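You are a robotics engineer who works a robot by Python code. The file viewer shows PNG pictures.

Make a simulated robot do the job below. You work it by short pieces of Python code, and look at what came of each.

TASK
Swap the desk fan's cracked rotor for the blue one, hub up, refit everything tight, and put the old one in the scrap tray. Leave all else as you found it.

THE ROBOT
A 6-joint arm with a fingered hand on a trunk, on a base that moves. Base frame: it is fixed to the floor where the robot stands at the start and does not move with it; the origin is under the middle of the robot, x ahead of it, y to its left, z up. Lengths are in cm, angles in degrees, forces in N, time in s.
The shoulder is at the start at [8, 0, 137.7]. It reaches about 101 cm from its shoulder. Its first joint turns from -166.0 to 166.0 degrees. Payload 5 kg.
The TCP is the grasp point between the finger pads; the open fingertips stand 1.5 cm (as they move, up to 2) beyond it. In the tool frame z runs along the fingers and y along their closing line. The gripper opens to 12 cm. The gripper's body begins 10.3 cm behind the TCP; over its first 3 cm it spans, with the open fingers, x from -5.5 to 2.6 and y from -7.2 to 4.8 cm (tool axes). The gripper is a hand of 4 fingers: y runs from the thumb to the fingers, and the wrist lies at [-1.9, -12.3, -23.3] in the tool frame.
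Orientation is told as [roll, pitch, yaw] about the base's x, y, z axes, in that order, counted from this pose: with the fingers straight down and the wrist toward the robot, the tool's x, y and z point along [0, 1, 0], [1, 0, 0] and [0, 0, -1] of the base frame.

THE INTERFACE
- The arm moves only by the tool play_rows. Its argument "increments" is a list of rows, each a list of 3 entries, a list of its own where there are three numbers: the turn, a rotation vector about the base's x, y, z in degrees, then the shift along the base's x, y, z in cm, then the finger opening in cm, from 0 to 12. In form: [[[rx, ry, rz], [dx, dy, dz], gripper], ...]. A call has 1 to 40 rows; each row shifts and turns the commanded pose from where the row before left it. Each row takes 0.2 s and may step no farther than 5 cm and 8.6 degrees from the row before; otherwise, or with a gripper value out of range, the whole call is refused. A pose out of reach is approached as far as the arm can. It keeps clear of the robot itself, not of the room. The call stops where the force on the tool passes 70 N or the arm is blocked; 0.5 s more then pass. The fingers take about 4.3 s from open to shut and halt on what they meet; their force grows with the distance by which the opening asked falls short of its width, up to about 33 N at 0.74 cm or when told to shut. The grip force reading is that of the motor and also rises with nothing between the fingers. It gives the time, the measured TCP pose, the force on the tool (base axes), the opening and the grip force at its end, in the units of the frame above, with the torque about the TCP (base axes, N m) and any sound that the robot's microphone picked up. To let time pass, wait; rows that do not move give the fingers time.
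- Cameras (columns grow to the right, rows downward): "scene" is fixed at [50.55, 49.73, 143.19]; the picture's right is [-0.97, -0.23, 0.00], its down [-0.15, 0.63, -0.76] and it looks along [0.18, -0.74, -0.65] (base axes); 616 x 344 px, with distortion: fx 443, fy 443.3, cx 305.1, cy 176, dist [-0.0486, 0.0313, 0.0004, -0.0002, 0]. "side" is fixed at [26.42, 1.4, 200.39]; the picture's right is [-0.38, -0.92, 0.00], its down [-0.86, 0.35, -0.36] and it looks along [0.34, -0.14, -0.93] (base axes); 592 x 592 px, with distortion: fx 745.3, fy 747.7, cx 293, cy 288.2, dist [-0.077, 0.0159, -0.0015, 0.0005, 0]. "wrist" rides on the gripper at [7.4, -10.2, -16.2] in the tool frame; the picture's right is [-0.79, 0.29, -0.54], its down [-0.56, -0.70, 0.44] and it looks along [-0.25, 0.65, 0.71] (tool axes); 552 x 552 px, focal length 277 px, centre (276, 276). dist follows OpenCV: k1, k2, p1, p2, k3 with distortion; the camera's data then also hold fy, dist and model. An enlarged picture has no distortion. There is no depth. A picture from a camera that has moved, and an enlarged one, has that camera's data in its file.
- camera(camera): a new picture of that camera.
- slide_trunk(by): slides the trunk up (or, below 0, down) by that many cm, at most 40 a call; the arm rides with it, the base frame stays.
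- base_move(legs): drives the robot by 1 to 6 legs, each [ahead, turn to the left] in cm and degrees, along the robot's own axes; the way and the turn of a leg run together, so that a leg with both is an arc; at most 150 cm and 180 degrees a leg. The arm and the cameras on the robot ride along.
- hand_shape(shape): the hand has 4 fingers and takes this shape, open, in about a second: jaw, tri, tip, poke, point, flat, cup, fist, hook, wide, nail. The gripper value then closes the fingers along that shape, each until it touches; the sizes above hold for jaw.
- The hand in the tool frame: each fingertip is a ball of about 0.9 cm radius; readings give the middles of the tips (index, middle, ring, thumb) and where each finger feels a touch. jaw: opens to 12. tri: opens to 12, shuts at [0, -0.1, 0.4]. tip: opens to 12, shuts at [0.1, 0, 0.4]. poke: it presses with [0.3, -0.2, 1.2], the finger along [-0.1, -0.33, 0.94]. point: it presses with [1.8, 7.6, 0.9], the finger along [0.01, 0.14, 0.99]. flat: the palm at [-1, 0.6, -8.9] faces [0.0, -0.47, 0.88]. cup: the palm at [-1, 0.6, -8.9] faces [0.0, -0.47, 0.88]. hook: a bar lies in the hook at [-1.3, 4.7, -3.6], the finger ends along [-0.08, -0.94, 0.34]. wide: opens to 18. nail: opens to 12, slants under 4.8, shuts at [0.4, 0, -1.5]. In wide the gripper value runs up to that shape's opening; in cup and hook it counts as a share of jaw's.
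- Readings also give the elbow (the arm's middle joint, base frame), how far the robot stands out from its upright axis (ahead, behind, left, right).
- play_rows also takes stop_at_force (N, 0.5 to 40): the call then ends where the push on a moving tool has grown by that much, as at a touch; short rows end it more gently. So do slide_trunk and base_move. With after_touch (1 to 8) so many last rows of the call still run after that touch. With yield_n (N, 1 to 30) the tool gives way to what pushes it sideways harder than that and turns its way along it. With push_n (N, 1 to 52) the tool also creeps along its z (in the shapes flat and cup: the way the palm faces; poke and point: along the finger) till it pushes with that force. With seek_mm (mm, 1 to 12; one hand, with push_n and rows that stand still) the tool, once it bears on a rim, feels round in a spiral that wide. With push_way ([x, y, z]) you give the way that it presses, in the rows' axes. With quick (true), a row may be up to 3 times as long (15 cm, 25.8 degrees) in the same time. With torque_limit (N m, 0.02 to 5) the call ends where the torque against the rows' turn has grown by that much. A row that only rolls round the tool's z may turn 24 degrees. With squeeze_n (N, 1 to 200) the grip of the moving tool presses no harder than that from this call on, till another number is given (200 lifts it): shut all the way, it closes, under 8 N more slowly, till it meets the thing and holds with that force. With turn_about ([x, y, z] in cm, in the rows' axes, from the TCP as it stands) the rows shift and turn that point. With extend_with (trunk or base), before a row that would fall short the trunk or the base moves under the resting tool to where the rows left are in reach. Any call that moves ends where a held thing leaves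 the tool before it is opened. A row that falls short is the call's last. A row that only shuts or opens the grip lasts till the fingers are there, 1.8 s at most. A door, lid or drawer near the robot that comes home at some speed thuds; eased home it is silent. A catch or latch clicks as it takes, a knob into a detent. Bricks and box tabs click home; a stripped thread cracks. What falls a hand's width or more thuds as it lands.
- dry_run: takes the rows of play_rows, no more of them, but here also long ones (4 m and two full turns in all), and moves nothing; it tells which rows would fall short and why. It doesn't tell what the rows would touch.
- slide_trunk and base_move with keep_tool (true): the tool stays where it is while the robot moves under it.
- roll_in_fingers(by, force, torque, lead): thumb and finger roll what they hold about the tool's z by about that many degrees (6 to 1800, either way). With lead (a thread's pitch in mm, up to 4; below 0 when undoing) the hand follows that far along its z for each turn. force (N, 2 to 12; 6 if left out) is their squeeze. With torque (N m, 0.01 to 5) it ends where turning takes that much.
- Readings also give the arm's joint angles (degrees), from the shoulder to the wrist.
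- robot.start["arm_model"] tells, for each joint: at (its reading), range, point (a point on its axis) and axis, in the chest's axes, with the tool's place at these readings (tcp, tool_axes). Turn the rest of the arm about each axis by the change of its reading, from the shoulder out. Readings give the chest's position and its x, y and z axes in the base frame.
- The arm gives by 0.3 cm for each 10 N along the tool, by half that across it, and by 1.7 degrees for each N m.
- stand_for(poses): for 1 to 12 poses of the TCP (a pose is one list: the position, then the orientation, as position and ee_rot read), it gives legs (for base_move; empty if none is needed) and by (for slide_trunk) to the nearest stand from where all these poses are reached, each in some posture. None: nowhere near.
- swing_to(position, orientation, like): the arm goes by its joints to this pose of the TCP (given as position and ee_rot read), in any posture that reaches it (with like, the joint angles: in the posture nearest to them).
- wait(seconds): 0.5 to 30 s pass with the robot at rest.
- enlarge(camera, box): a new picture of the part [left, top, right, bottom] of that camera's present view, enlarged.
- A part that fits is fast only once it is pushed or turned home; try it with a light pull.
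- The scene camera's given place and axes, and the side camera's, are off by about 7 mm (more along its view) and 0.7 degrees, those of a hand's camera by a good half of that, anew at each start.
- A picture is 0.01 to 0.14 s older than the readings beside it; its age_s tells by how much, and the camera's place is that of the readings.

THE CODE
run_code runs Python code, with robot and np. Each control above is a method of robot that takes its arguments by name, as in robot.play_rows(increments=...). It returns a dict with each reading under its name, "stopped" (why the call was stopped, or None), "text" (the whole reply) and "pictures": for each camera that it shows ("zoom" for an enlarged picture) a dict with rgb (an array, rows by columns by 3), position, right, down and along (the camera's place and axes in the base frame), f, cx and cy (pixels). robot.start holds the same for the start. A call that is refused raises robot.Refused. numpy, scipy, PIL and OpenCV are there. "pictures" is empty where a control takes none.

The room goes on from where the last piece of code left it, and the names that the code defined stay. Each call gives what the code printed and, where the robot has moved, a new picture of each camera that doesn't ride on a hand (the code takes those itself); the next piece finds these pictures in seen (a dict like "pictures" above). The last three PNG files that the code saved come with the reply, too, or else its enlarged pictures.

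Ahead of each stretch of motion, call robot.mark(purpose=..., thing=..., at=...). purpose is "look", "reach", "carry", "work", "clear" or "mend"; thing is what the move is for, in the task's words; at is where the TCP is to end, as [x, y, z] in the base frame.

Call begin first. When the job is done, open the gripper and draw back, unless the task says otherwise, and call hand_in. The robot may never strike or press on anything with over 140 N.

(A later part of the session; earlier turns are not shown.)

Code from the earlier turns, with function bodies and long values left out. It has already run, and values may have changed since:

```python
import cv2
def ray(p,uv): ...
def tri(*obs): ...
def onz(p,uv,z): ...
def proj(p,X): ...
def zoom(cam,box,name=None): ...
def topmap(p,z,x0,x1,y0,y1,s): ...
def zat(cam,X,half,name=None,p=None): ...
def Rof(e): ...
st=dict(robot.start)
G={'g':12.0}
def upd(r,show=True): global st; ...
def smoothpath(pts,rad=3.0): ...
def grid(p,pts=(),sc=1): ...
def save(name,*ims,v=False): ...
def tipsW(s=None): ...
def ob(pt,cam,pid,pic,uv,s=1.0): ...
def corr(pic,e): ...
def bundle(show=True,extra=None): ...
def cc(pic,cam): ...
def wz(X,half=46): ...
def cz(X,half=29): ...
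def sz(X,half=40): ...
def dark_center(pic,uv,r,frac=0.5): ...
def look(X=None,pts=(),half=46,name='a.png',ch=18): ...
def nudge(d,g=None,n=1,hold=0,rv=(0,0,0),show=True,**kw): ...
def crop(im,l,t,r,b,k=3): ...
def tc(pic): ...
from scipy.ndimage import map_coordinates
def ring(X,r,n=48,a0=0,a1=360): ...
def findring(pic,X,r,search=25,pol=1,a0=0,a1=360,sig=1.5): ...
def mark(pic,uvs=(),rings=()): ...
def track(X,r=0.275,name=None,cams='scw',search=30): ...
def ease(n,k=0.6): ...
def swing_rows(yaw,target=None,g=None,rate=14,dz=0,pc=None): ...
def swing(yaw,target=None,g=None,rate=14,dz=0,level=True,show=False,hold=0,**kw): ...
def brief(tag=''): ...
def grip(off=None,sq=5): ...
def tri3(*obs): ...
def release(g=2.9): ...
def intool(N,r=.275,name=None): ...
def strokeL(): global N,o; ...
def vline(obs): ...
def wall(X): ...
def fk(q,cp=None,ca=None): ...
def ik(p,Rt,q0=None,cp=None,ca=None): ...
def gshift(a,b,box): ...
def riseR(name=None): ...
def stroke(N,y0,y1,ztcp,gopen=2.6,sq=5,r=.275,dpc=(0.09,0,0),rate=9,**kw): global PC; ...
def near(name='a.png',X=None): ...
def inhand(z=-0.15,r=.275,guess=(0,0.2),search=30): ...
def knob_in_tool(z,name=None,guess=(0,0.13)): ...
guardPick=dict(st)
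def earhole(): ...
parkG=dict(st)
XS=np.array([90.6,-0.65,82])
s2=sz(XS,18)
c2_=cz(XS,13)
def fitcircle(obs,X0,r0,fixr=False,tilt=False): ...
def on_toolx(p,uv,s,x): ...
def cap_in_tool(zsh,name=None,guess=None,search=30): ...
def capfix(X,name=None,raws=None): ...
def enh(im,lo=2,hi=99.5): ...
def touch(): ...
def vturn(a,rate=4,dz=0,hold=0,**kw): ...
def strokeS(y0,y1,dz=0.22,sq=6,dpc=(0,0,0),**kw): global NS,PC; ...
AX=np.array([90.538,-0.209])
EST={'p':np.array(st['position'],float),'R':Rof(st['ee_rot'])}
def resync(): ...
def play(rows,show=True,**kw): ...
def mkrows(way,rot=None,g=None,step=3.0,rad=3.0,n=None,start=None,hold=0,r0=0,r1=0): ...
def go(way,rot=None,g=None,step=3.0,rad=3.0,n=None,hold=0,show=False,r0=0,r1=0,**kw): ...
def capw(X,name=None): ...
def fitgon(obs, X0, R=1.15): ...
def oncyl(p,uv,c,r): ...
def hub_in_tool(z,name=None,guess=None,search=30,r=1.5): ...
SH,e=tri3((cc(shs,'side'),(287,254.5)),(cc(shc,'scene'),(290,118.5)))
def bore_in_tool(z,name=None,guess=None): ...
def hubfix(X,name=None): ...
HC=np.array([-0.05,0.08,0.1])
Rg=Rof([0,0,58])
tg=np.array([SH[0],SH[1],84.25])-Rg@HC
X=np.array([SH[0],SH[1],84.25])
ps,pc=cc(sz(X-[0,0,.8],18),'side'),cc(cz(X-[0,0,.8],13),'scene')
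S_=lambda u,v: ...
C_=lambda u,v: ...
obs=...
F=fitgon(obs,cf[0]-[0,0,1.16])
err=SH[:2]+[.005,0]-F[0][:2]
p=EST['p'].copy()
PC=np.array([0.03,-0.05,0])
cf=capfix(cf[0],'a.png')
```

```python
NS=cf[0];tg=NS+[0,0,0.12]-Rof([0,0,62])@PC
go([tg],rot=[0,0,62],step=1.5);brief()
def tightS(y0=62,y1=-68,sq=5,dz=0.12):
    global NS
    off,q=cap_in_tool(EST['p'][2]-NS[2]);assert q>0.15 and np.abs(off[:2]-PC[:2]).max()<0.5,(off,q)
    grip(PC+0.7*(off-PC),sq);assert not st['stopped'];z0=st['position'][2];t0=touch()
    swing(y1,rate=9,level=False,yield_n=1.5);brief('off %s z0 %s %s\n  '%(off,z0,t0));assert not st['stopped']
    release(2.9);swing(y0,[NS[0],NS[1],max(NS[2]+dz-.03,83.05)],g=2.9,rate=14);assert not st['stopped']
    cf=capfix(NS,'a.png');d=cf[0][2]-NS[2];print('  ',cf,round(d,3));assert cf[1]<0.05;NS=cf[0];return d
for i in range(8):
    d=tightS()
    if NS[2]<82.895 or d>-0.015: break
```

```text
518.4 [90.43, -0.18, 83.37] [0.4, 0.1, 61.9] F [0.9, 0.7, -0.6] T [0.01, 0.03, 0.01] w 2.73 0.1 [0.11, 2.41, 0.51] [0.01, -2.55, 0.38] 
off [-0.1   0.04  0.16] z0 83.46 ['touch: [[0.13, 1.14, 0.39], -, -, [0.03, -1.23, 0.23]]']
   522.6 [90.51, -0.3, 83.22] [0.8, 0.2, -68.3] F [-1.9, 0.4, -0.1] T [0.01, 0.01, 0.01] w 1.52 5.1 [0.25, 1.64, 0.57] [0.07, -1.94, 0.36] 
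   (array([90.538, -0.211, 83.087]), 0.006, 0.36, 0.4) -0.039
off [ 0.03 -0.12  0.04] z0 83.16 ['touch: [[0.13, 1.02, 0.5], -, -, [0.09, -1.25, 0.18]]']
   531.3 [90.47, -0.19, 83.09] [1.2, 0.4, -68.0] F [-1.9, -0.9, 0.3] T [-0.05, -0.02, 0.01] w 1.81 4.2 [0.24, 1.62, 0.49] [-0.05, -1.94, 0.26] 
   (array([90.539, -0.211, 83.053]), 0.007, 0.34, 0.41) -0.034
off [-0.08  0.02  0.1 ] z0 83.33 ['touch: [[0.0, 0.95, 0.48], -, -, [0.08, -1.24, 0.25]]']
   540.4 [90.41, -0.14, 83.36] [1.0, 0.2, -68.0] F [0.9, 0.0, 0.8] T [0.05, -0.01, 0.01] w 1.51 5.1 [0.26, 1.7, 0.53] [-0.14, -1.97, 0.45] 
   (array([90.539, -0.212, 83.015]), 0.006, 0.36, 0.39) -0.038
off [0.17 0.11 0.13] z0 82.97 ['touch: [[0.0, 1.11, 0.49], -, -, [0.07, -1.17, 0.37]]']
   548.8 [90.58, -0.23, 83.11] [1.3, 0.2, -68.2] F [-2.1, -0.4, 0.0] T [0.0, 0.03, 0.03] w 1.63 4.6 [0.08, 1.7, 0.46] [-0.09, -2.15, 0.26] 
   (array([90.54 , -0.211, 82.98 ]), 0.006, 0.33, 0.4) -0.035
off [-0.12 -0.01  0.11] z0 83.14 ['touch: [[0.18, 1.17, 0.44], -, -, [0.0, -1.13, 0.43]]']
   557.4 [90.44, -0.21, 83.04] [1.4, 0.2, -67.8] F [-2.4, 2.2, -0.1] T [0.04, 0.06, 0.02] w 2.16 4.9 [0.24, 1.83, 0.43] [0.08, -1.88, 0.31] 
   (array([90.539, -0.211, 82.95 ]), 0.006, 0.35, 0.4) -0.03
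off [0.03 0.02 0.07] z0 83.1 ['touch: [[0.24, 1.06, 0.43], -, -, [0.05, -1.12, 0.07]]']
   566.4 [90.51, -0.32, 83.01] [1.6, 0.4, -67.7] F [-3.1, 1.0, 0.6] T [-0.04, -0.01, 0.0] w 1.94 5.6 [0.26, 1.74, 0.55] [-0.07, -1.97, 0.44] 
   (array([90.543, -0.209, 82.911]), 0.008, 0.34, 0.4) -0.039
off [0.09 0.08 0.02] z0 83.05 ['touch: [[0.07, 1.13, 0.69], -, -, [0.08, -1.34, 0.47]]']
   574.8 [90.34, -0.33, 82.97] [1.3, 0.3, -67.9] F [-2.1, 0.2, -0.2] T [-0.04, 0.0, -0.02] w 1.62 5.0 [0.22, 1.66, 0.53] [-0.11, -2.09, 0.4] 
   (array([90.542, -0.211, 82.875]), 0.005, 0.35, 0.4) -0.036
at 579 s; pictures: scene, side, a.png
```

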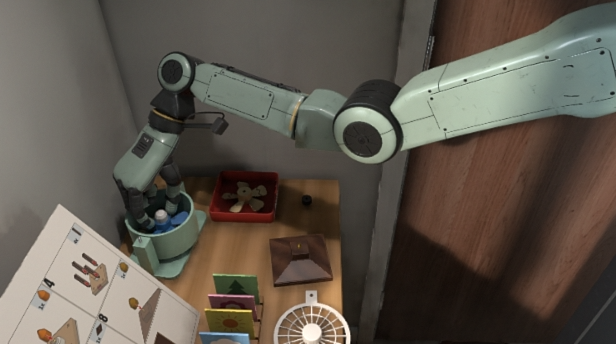

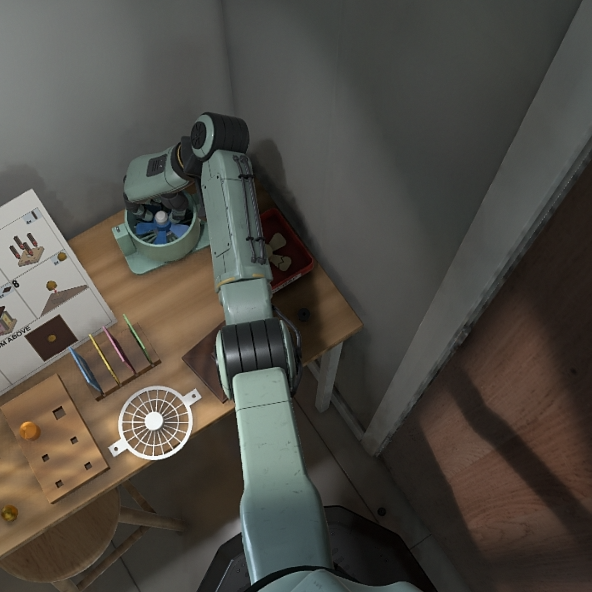

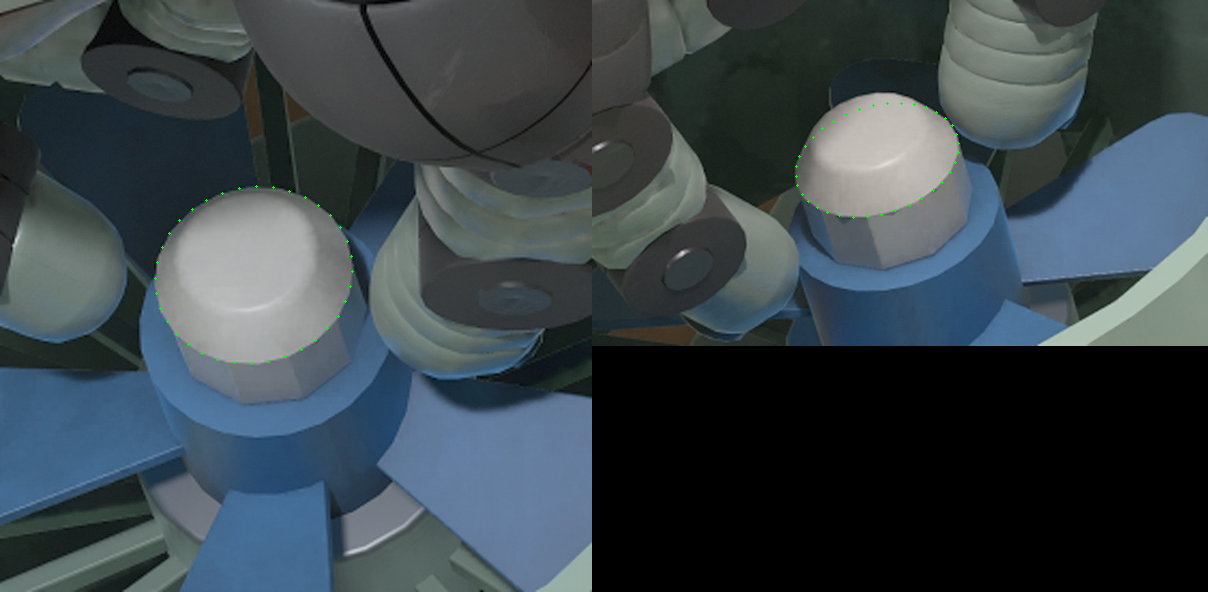

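```python
def facet(p,X,a0,a1,r=1.12,dzs=(-.2,0,.2)):
    g=np.log(cv2.GaussianBlur(p['rgb'].astype(np.float32).mean(2),(0,0),1.0)+4);n=int((a1-a0)*2)+1;a=np.linspace(a0,a1,n)
    v=np.mean([map_coordinates(g,proj(p,ring(np.array(X)+[0,0,dz],r,n,a0,a1))[::-1],order=1) for dz in dzs],0)
    d=np.abs(np.gradient(v));d=np.clip(d-np.median(d),0,np.percentile(d,97));z=(d*np.exp(1j*np.radians(a*10))).sum()
    return round(np.degrees(np.angle(z))/10%36,1),round(abs(z)/d.sum(),2)
def capangle():
    off,q=cap_in_tool(st['position'][2]-NS[2]);w=tc(zoom('wrist',[215,285,307,377]));a,qq=facet(w,off+[0,0,.6],-52,22)
    return 'wrist',round((st['ee_rot'][2]+90-a)%36,1),qq,'inhand',a,'scene',facet(cc(cz(XS,13),'scene'),NS-[0,0,.6],95,185),'side',facet(cc(sz(XS,18),'side'),NS-[0,0,.6],110,215)
print(capangle())
off,q=cap_in_tool(EST['p'][2]-NS[2]);grip(PC+0.7*(off-PC),11);nudge([0,0,0],n=1,show=False);brief();print(touch(),capangle())
for y in (32,17,2,-13,-28,-43,-58):
    swing(y,rate=5,level=False,torque_limit=0.1);brief();print('  ',capangle())
    if st['stopped'] or st['wrist_torque'][2]>0.09: break
near()
```

```text
('wrist', np.float64(35.4), np.float64(0.68), 'inhand', np.float64(8.6), 'scene', (np.float64(0.7), np.float64(0.76)), 'side', (np.float64(1.4), np.float64(0.54)))
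 580.9 [90.68, -0.07, 83.1] [0.2, -0.3, 62.0] F [-0.34, -0.22, 0.08] T [0.01, -0.01, 0.01] w 1.4 5.2 [0.29, 1.68, 0.56] [0.05, -2.01, 0.45] 
['touch: [[-0.04, 0.98, 0.49], -, -, [0.1, -1.17, 0.28]]'] ('wrist', np.float64(33.8), np.float64(0.71), 'inhand', np.float64(10.2), 'scene', (np.float64(0.2), np.float64(0.8)), 'side', (np.float64(1.2), np.float64(0.58)))
 582.6 [90.69, -0.25, 83.11] [0.5, -0.1, 32.0] F [-0.6, -0.5, -0.1] T [-0.01, -0.05, 0.0] w 1.43 4.7 [0.29, 1.68, 0.56] [0.05, -2.01, 0.45] 
   ('wrist', np.float64(4.0), np.float64(0.54), 'inhand', np.float64(10.0), 'scene', (np.float64(8.8), np.float64(0.86)), 'side', (np.float64(12.0), np.float64(0.44)))
 583.8 [90.65, -0.29, 83.06] [0.3, 0.0, 17.1] F [-0.4, -0.4, 0.1] T [-0.04, -0.03, 0.02] w 1.71 4.6 [0.29, 1.68, 0.56] [0.05, -2.01, 0.45] 
   ('wrist', np.float64(19.1), np.float64(0.23), 'inhand', np.float64(16.0), 'scene', (np.float64(28.7), np.float64(0.51)), 'side', (np.float64(9.4), np.float64(0.6)))
 585.1 [90.63, -0.22, 82.94] [0.2, 0.0, 2.0] F [-0.7, -1.7, 0.1] T [-0.02, 0.01, 0.07] w 1.66 11.4 [0.22, 1.63, 0.49] [-0.15, -1.95, 0.42] 
   ('wrist', np.float64(7.2), np.float64(0.05), 'inhand', np.float64(12.8), 'scene', (np.float64(17.9), np.float64(0.48)), 'side', (np.float64(23.5), np.float64(0.14)))
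 586.2 [90.64, -0.31, 83.05] [0.1, 0.3, -12.8] F [-0.5, -1.4, 0.3] T [-0.01, 0.01, 0.11] w 1.63 11.0 [0.2, 1.72, 0.51] [-0.2, -1.92, 0.45] 
   ('wrist', np.float64(12.4), np.float64(0.29), 'inhand', np.float64(28.8), 'scene', (np.float64(4.0), np.float64(0.51)), 'side', (np.float64(7.2), np.float64(0.6)))
at 586 s; pictures: scene, side, a.png
```

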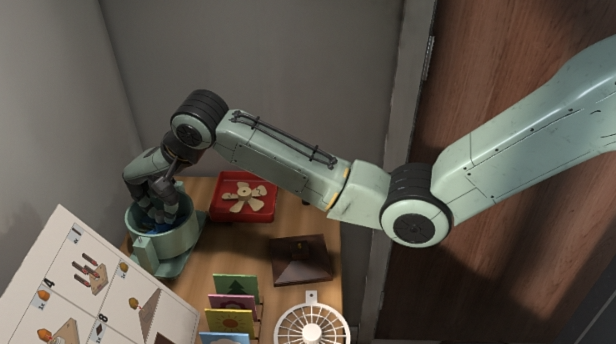

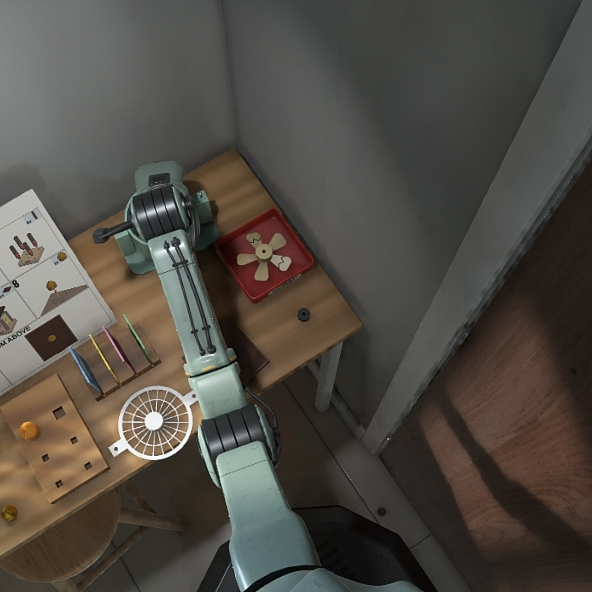

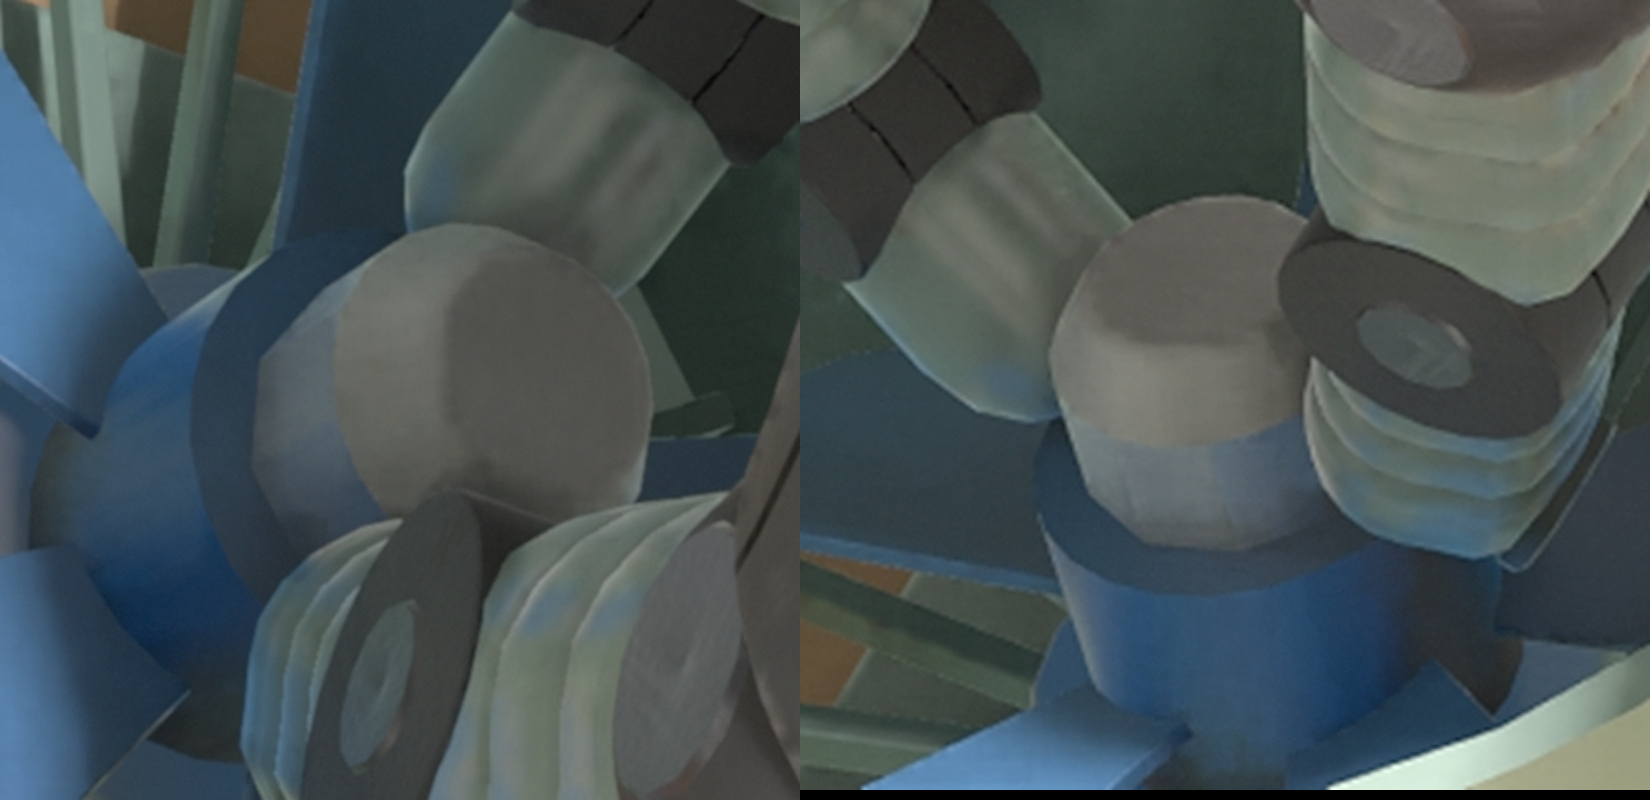

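```python
swing(-21,rate=4,level=False,torque_limit=0.08,hold=2);brief();print(touch(),capangle())
robot.mark(purpose='clear',thing="rotor's spinner cap",at=[90.5,-0.2,89])
release(3.2);brief()
robot.mark(purpose='reach',thing="fan guard",at=[58.4,13.05,76.9])
p=EST['p'].copy();go([[p[0],p[1],90],[68,8,90]],rot=[0,0,13],g=8,step=3.5,rad=3,r0=3,squeeze_n=200);brief()
upd(robot.hand_shape(shape='tri'),False);G['g']=12.;PC=np.array([0.0,0.13,0])
print(capfix(NS,'a.png'),capfix(np.array([90.61,-.64,82.85]),raws=(s2,c2_)),capangle()[5:])
XL=np.array([90.1,7.56,84.6]);XR=np.array([90.98,-7.98,84.6])
stL_s=sz(XL,18);stL_c=cz(XL,12);stR_s=sz(XR,18);stR_c=cz(XR,12)
save('b.png',grid(stL_s),grid(stR_s));save('c.png',grid(stL_c),grid(stR_c))
```

```text
587.3 [90.8, -0.36, 83.05] [0.2, 0.6, -21.2] F [-3.42, -1.46, -0.67] T [-0.02, 0.0, 0.06] w 1.73 11.1 [0.14, 1.56, 0.52] [-0.25, -1.97, 0.28] 
['touch: [[0.38, 0.97, 0.44], -, -, [0.02, -1.32, 0.25]]'] ('wrist', np.float64(6.3), np.float64(0.67), 'inhand', np.float64(26.5), 'scene', (np.float64(33.5), np.float64(0.34)), 'side', (np.float64(34.3), np.float64(0.11)))
 589.4 [90.83, -0.31, 83.03] [0.3, 0.5, -21.2] F [-0.83, -0.74, -0.05] T [-0.01, 0.02, 0.0] w 3.17 0.1 [0.05, 2.46, 0.5] [0.05, -2.65, 0.39] 
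 592.2 [68.01, 8.09, 89.97] [0.1, -0.5, 12.9] F [0.5, 0.7, -0.5] T [0.02, 0.01, -0.01] w 8.23 0.1 [-0.03, 4.88, 0.6] [0.03, -4.98, 0.3] 
(array([90.541, -0.207, 82.861]), 0.007, 0.34, 0.38) (array([90.608, -0.637, 82.852]), 0.008, 0.31, 0.35) ('scene', (np.float64(2.6), np.float64(0.51)), 'side', (np.float64(3.0), np.float64(0.51)))
at 594 s; pictures: scene, side, a.png, b.png, c.png
```

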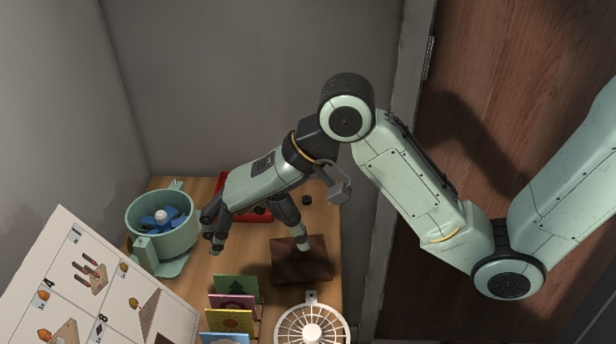

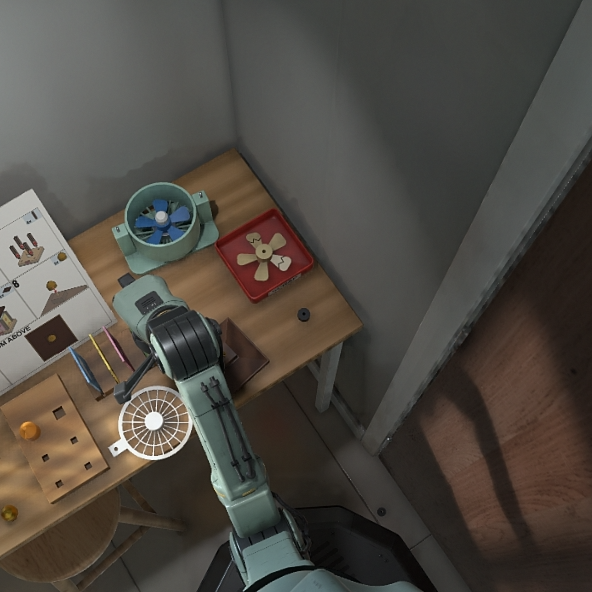

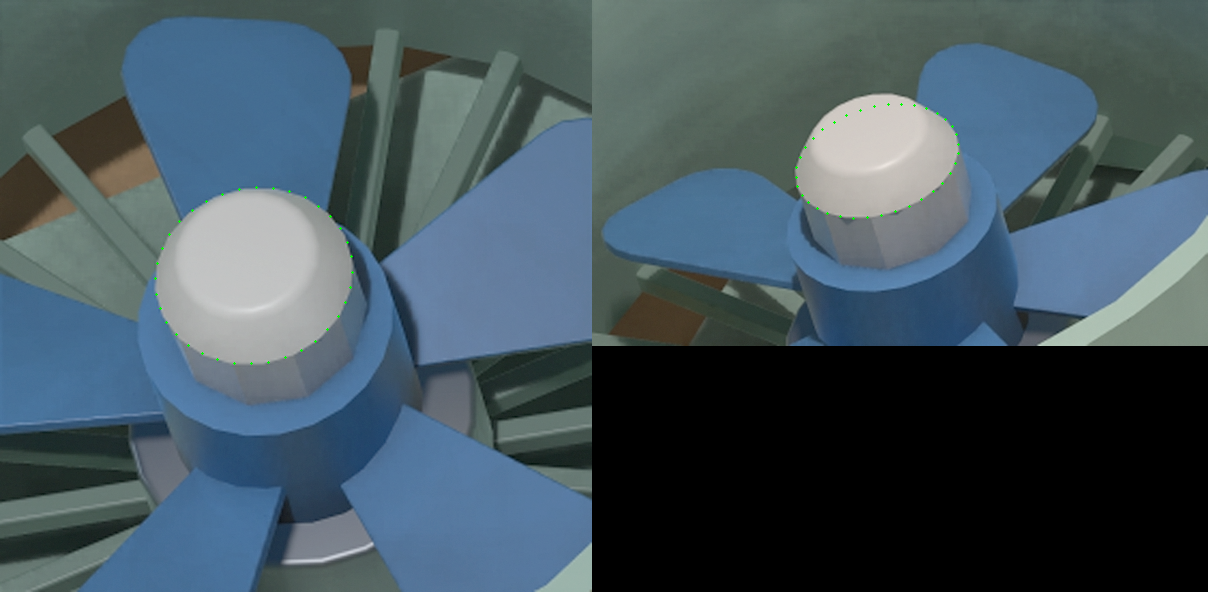

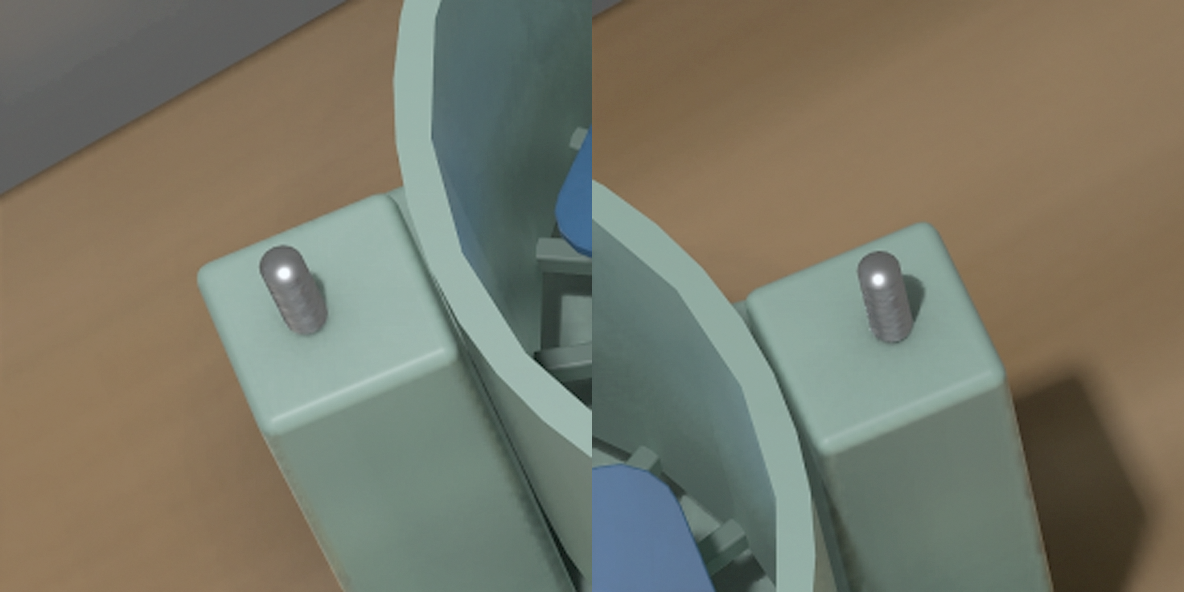

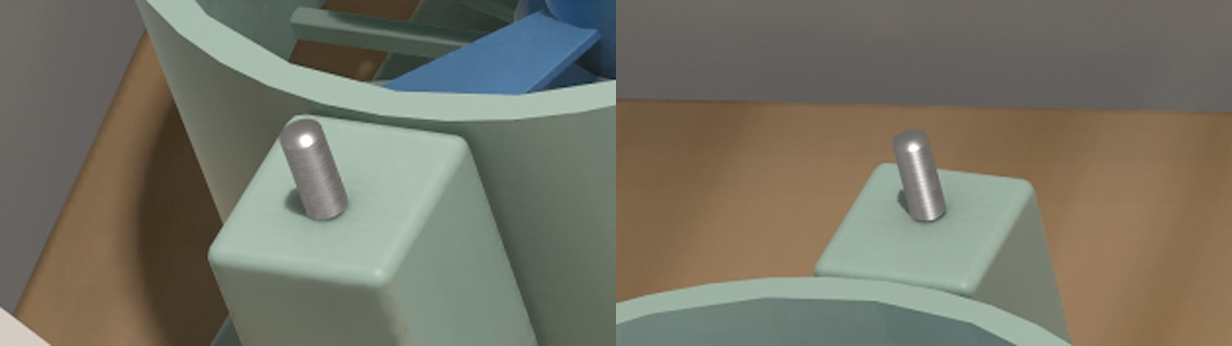

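```python
s=robot.camera(camera='side')['pictures']['side'];c=robot.camera(camera='scene')['pictures']['scene'];w=robot.camera(camera='wrist')['pictures']['wrist']
save('a.png',s['rgb'],c['rgb'],w['rgb'])
save('b.png',grid(stR_s),grid(stR_c))
print(stR_s.keys())
```

```text
dict_keys(['position', 'right', 'down', 'along', 'f', 'cx', 'cy', 'age_s', 'rgb'])
at 596 s; pictures: a.png, b.png
```

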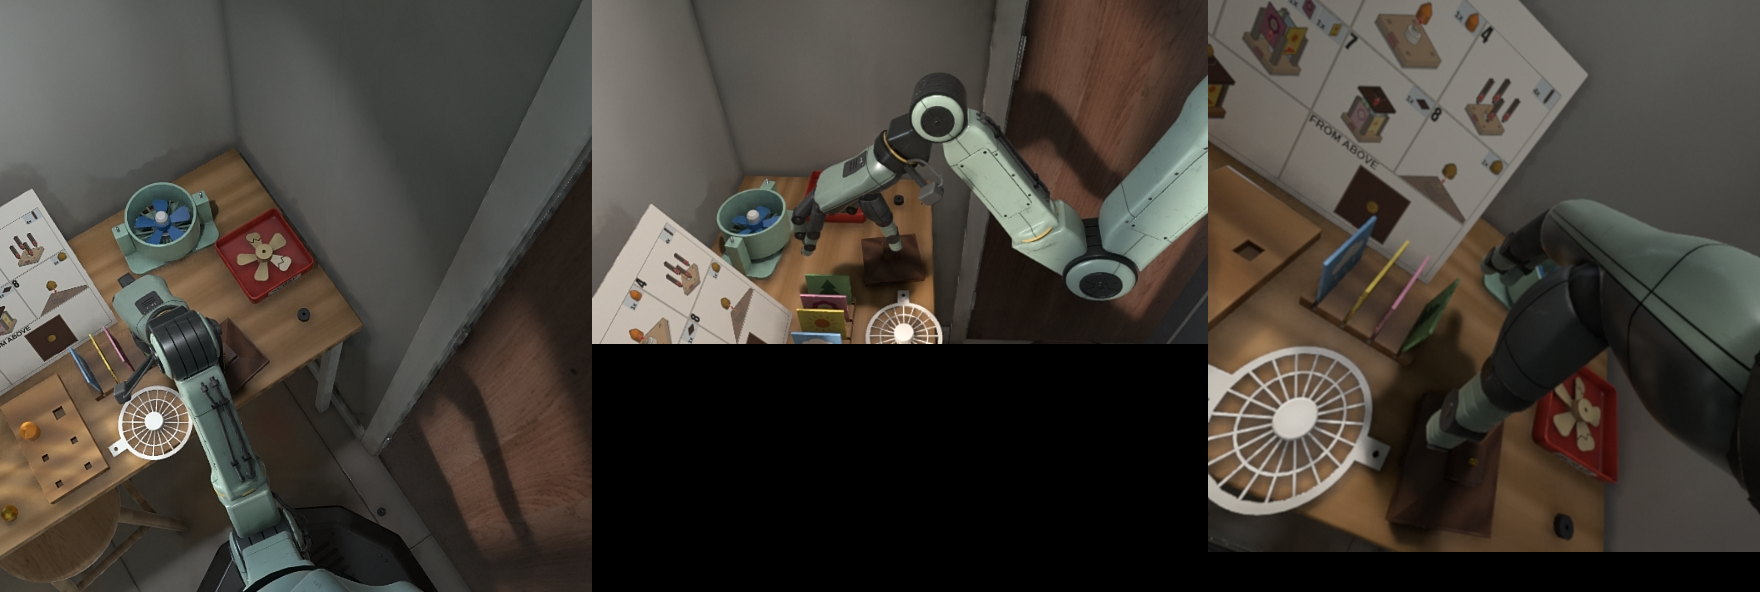

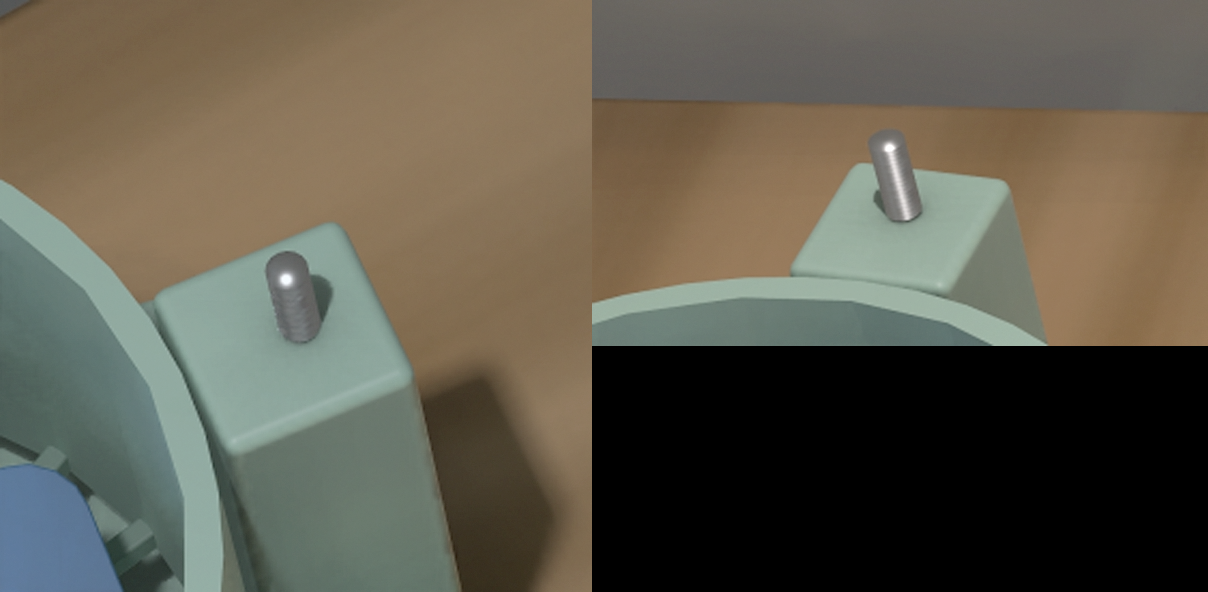

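```python
print('R tip',tri3((cc(stR_s,'side'),(286.7,271.5)),(cc(stR_c,'scene'),(294.5,147))))
print('R base',tri3((cc(stR_s,'side'),(299.5,324)),(cc(stR_c,'scene'),(312,211))))
save('a.png',grid(stL_s),grid(stL_c))
K=np.array([58.55,13.1,76.5]);a=np.radians(13);ex=np.array([-np.sin(a),np.cos(a),0])
gk_s=sz(K,25);gk_c=cz(K,29);gk_w=wz(K,46)
save('b.png',grid(cc(gk_s,'side'),[K]),grid(cc(gk_c,'scene'),[K]),grid(cc(gk_w,'wrist'),[K]))
EL=K+7.8*ex;ER=K-7.8*ex;EL[2]=ER[2]=75.2
eL_s=sz(EL,25);eR_c=cz(ER,16);eR_w=wz(ER,46)
save('c.png',grid(cc(eL_s,'side'),[EL]),grid(cc(eR_c,'scene'),[ER]),grid(cc(eR_w,'wrist'),[ER]))
print(parkG if not isinstance(parkG,dict) else parkG['text'])
print(guardPick if not isinstance(guardPick,dict) else guardPick['text'])
```

```text
R tip (array([91.01121016, -7.99797063, 85.1100109 ]), 0.011270427188227296)
R base (array([90.98533394, -7.99503886, 83.91160365]), 0.003708551189134552)
t: 292.4
position: [58.45, 13.05, 76.89]
ee_rot: [0.5, 0.1, 13.0]
ft_force: [0.1, 0.9, -0.1]
mean force: [-0.01, 0.22, 0.31]
wrist_torque: [0.04, 0.02, 0.02]
width: 3.7
grasp_force: 0.1
shape: tri
fingertips: [[1.14, 2.87, 0.45], [-1.14, 2.67, 0.37], [-3.31, -0.83, -6.55], [-0.08, -2.83, 0.3]]
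joint angles: [-0.8, -15.2, 0.0, 116.6, 1.3, -64.4, -1.2]
elbow: [13.14, 1.42, 97.22]
joints allow a turn about the tool's z of: [90.0, -100.0]
trunk travel left (down, up): [-65.6, 18.4]
robot x, y, heading: [12.6, 1.36, 11.1]
stands out: [54.7, 29.6, 33.8, 33.8]
chest position: [12.58, 1.22, 137.51]
chest axes: [[0.9817, 0.1906, 0.0], [-0.1906, 0.9817, 0.0], [0.0, 0.0, 1.0]]
t: 280.4
position: [90.53, -0.69, 85.99]
ee_rot: [-0.2, 0.0, 13.1]
ft_force: [0.4, -0.4, 1.0]
mean force: [0.5, 0.25, 0.96]
wrist_torque: [0.01, 0.0, 0.01]
width: 2.3
grasp_force: 3.9
shape: tri
fingertips: [[1.26, 2.02, 0.5], [-1.15, 1.85, 0.41], [-3.27, -0.8, -7.08], [-0.02, -2.26, 0.49]]
touch: [[0.9, 1.36, 0.62], [-0.71, 1.12, 0.59], -, [0.19, -1.77, 0.57]]
joint angles: [18.7, 32.6, 0.0, 70.3, 13.2, -68.3, -22.0]
elbow: [45.15, -0.81, 105.56]
joints allow a turn about the tool's z of: [100.0, -50.0]
trunk travel left (down, up): [-65.6, 18.4]
robot x, y, heading: [12.6, 1.36, 11.1]
stands out: [83.1, 29.6, 33.8, 33.8]
chest position: [12.58, 1.21, 137.51]
chest axes: [[0.9817, 0.1906, 0.0], [-0.1906, 0.9817, 0.0001], [0.0, -0.0001, 1.0]]
at 599 s; pictures: a.png, b.png, c.png
```

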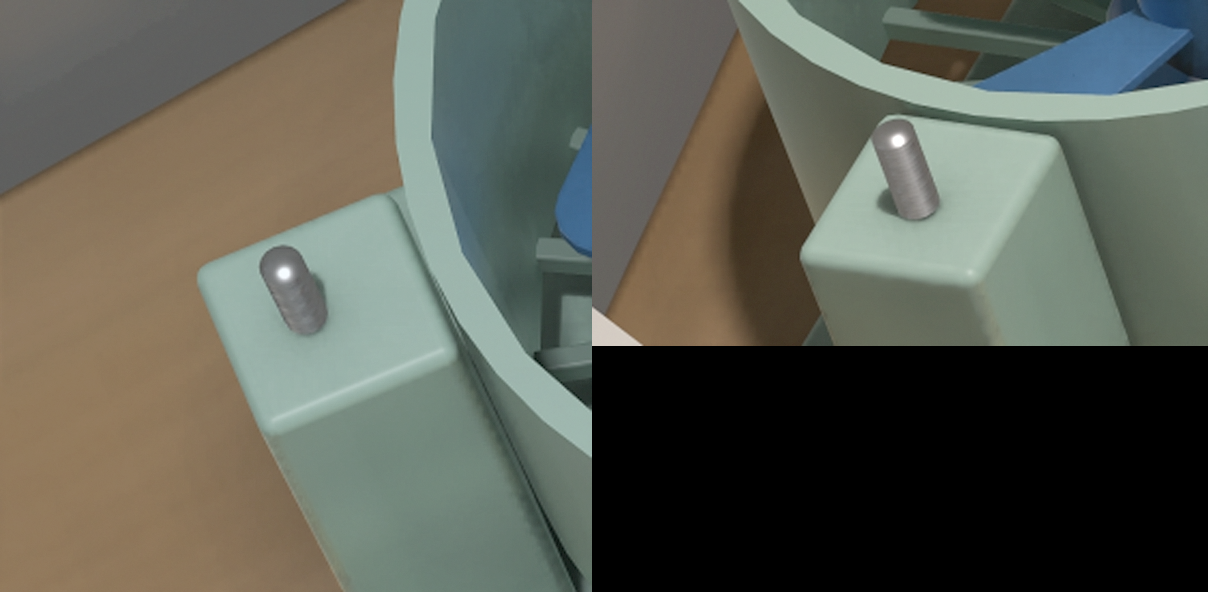

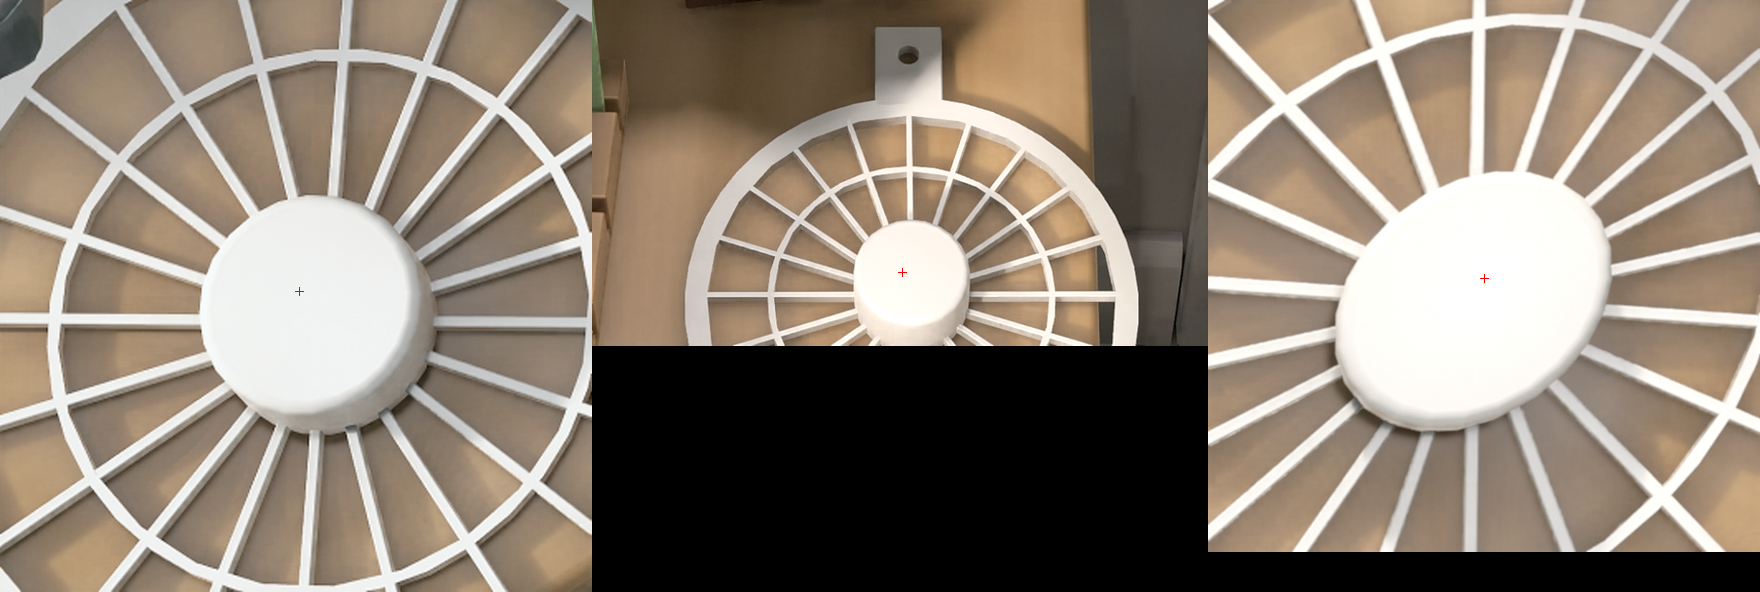

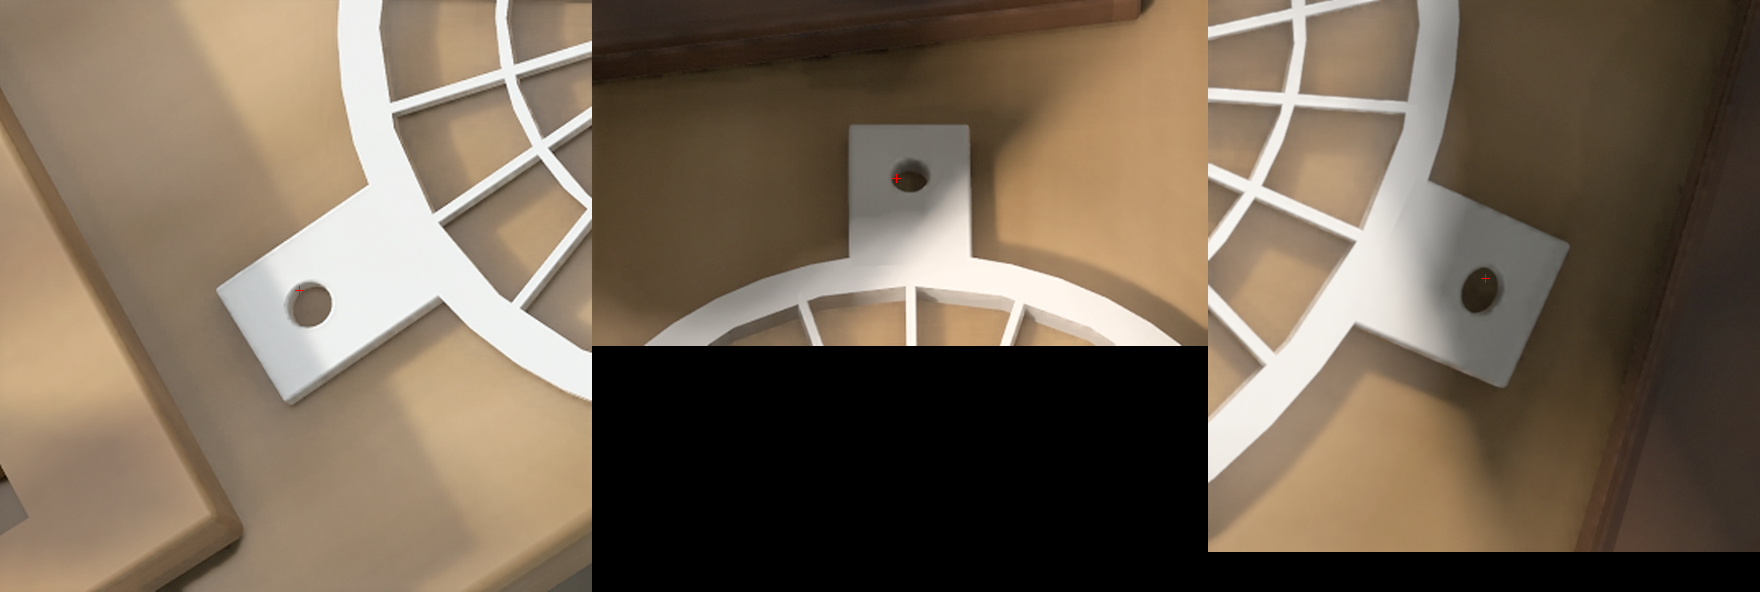

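```python
Lt=tri3((cc(stL_s,'side'),(282,267)),(cc(stL_c,'scene'),(300,139)));Lb=tri3((cc(stL_s,'side'),(306,315)),(cc(stL_c,'scene'),(328,205)))
print(Lt,Lb)
SLn=np.array([Lt[0][0],Lt[0][1],85.36]);SRn=np.array([91.0,-8.0,85.36]);print(SLn,SRn,np.linalg.norm(SLn-SRn),np.degrees(np.arctan2(-(SLn-SRn)[0],(SLn-SRn)[1])),(SLn+SRn)/2)
print('knob',tri3((cc(gk_s,'side'),(312,305)),(cc(gk_c,'scene'),(319,271))))
hl=onz(cc(eL_s,'side'),(308,303),75.22);hr=onz(cc(eR_c,'scene'),(317.5,175),75.22);print(hl,hr,(hl+hr)/2,np.linalg.norm(hl-hr),np.degrees(np.arctan2(-(hl-hr)[0],(hl-hr)[1])))
print(onz(cc(eR_w,'wrist'),(275,289),75.22),onz(cc(gk_w,'wrist'),(265,298),76.6))
print(EST['p'],G['g'],PC)
```

```text
(array([90.12675024,  7.57413429, 85.16914517]), 0.00646483410565947) (array([90.09552279,  7.56919972, 83.9565743 ]), 0.0012784468609104945)
[90.12675024  7.57413429 85.36      ] [91.   -8.   85.36] 15.598596857959864 3.209243593720503 [90.56337512 -0.21293286 85.36      ]
knob (array([58.30133952, 12.99897206, 76.45677889]), 0.0036207857207782583)
[56.56 20.63 75.22] [60.1   5.41 75.22] [58.33 13.02 75.22] 15.626259949200895 13.093554148610233
[60.18  5.43 75.22] [58.3  13.01 76.6 ]
[68.003  8.027 89.991] 12.0 [0.   0.13 0.  ]
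at 599 s; pictures: none, as the robot has not moved
```

```python
robot.mark(purpose='reach',thing='guard',at=[58.38,13.03,76.9])
go([(59.5,12.5,88),(58.38,13.03,84),(58.38,13.03,78.8)],rot=[0,0,13.1],g=4.0,n=14);brief()
print(knob_in_tool(st['position'][2]-76.5,'a.png',guess=(0,-0.05)))
print(EST['p'])
```

```text
601.7 [58.41, 13.06, 78.61] [-0.1, 0.1, 12.8] F [-1.1, -0.4, -0.2] T [-0.03, -0.01, -0.03] w 3.9 0.1 [1.09, 2.68, 0.37] [0.06, -2.95, 0.23] 
(array([ 0.05, -0.04,  2.26]), 0.27)
[58.389 13.039 78.743]
at 602 s; pictures: scene, side, a.png
```

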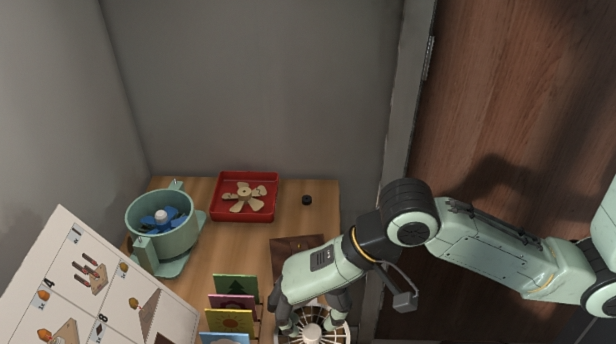

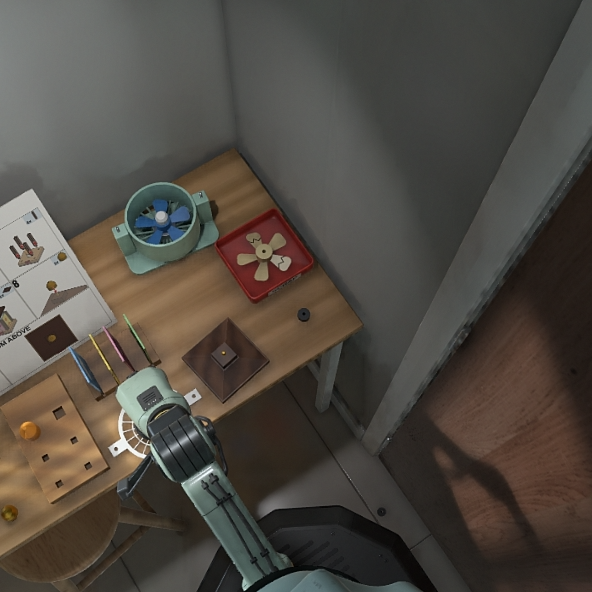

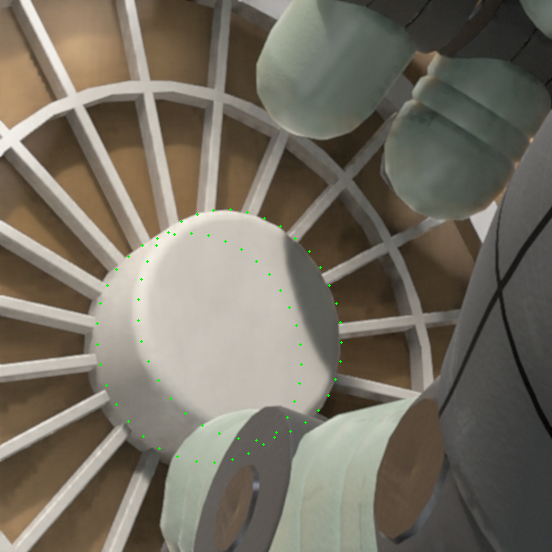

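```python
dz=76.88-EST['p'][2]
play([[[0,0,0],[0,0,float(dz*e)],4.0] for e in (.26,.26,.2,.13,.09,.06)],False,stop_at_force=2.5);brief()
play([[[0,0,0],[0,0,0],0.0]]*3,False,squeeze_n=5);brief();print(touch())
print(earhole(),knob_in_tool(st['position'][2]-76.5,'a.png',guess=(0,-0.05)))
```

```text
603.4 [58.24, 12.95, 76.81] [-0.1, 0.0, 12.8] F [0.1, 0.1, 0.1] T [-0.01, 0.05, -0.03] w 3.9 0.0 [1.09, 2.68, 0.37] [0.06, -2.95, 0.23] 
 605.3 [58.23, 12.96, 76.84] [-0.1, 0.0, 12.8] F [-0.29, 0.04, 0.84] T [0.0, 0.03, 0.04] w 2.21 4.1 [1.11, 2.04, 0.53] [0.01, -2.28, 0.39] 
['touch: [[0.77, 1.28, 0.62], [-0.68, 1.21, 0.5], -, [0.25, -1.69, 0.63]]']
(array([7.86, 0.05, 1.75]), array([250.8, 275.4]), 0.32) (array([-0.12, -0.27,  0.49]), 0.17)
at 605 s; pictures: scene, side, a.png
```

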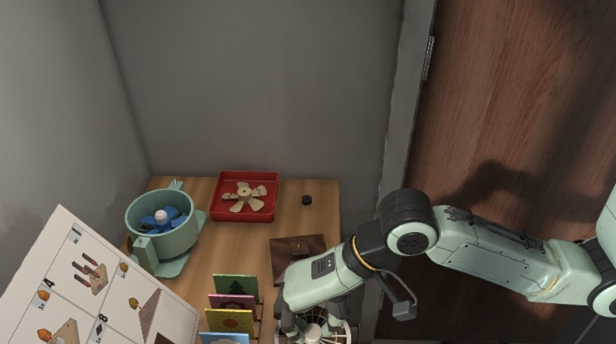

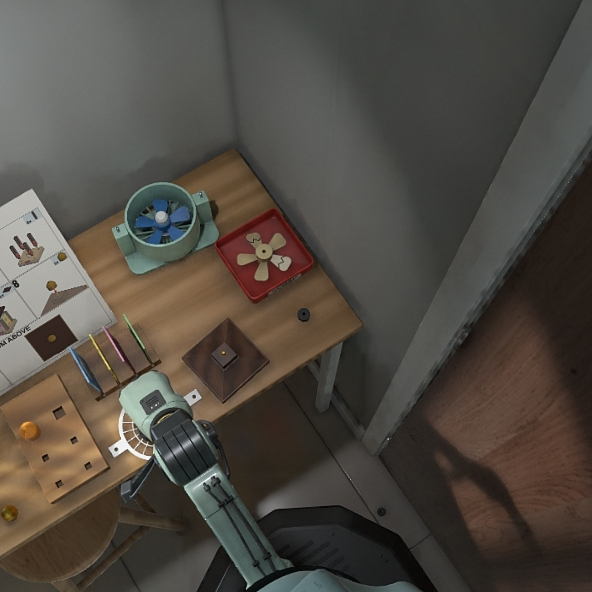

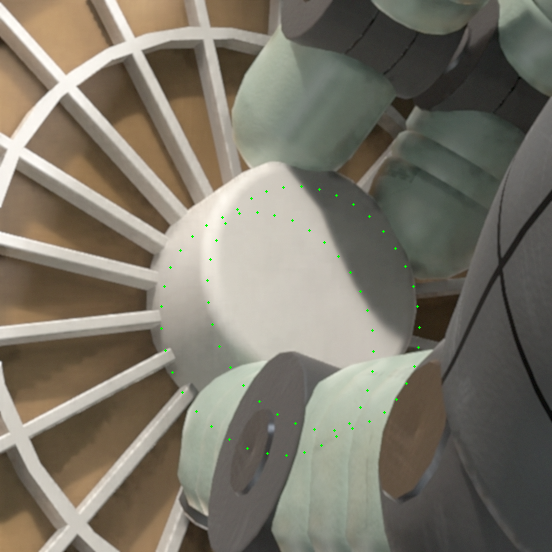

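```python
robot.mark(purpose='carry',thing='guard',at=[90.55,-0.22,85.95])
go([(58.3,13.0,84.5),(62,4,87.8),(76,0,89),(88.5,-0.2,89),(90.55,-0.22,88.1)],rot=[0,0,3.0],step=2.4);brief();print(touch())
print(earhole())
def ears(zear,name='a.png'):
    ims=[];P={}
    for k,S in (('L',SLn),('R',SRn)):
        X=np.array([S[0],S[1],zear])
        P[k+'s']=cc(sz(X,25),'side');P[k+'c']=cc(cz(X,16),'scene')
        ims.append([grid(P[k+'s'],[X]),grid(P[k+'c'],[X])])
    X=np.array([SLn[0],SLn[1],zear]);P['Lw']=cc(wz(X),'wrist')
    save('a.png',*ims[0],grid(P['Lw'],[X]));save('b.png',*ims[1]);return P
PE=ears(st['position'][2]-1.65)
```

```text
610.9 [90.79, -0.23, 88.4] [0.2, 0.2, 3.2] F [0.3, -0.2, 0.3] T [-0.01, 0.03, -0.02] w 2.31 5.1 [1.11, 2.04, 0.53] [0.01, -2.28, 0.39] 
['touch: [[0.77, 1.44, 0.5], [-0.78, 1.26, 0.52], -, [0.07, -1.49, 0.35]]']
(array([7.85, 0.  , 1.75]), array([249.7, 278.9]), 0.28)
at 611 s; pictures: scene, side, a.png, b.png
```

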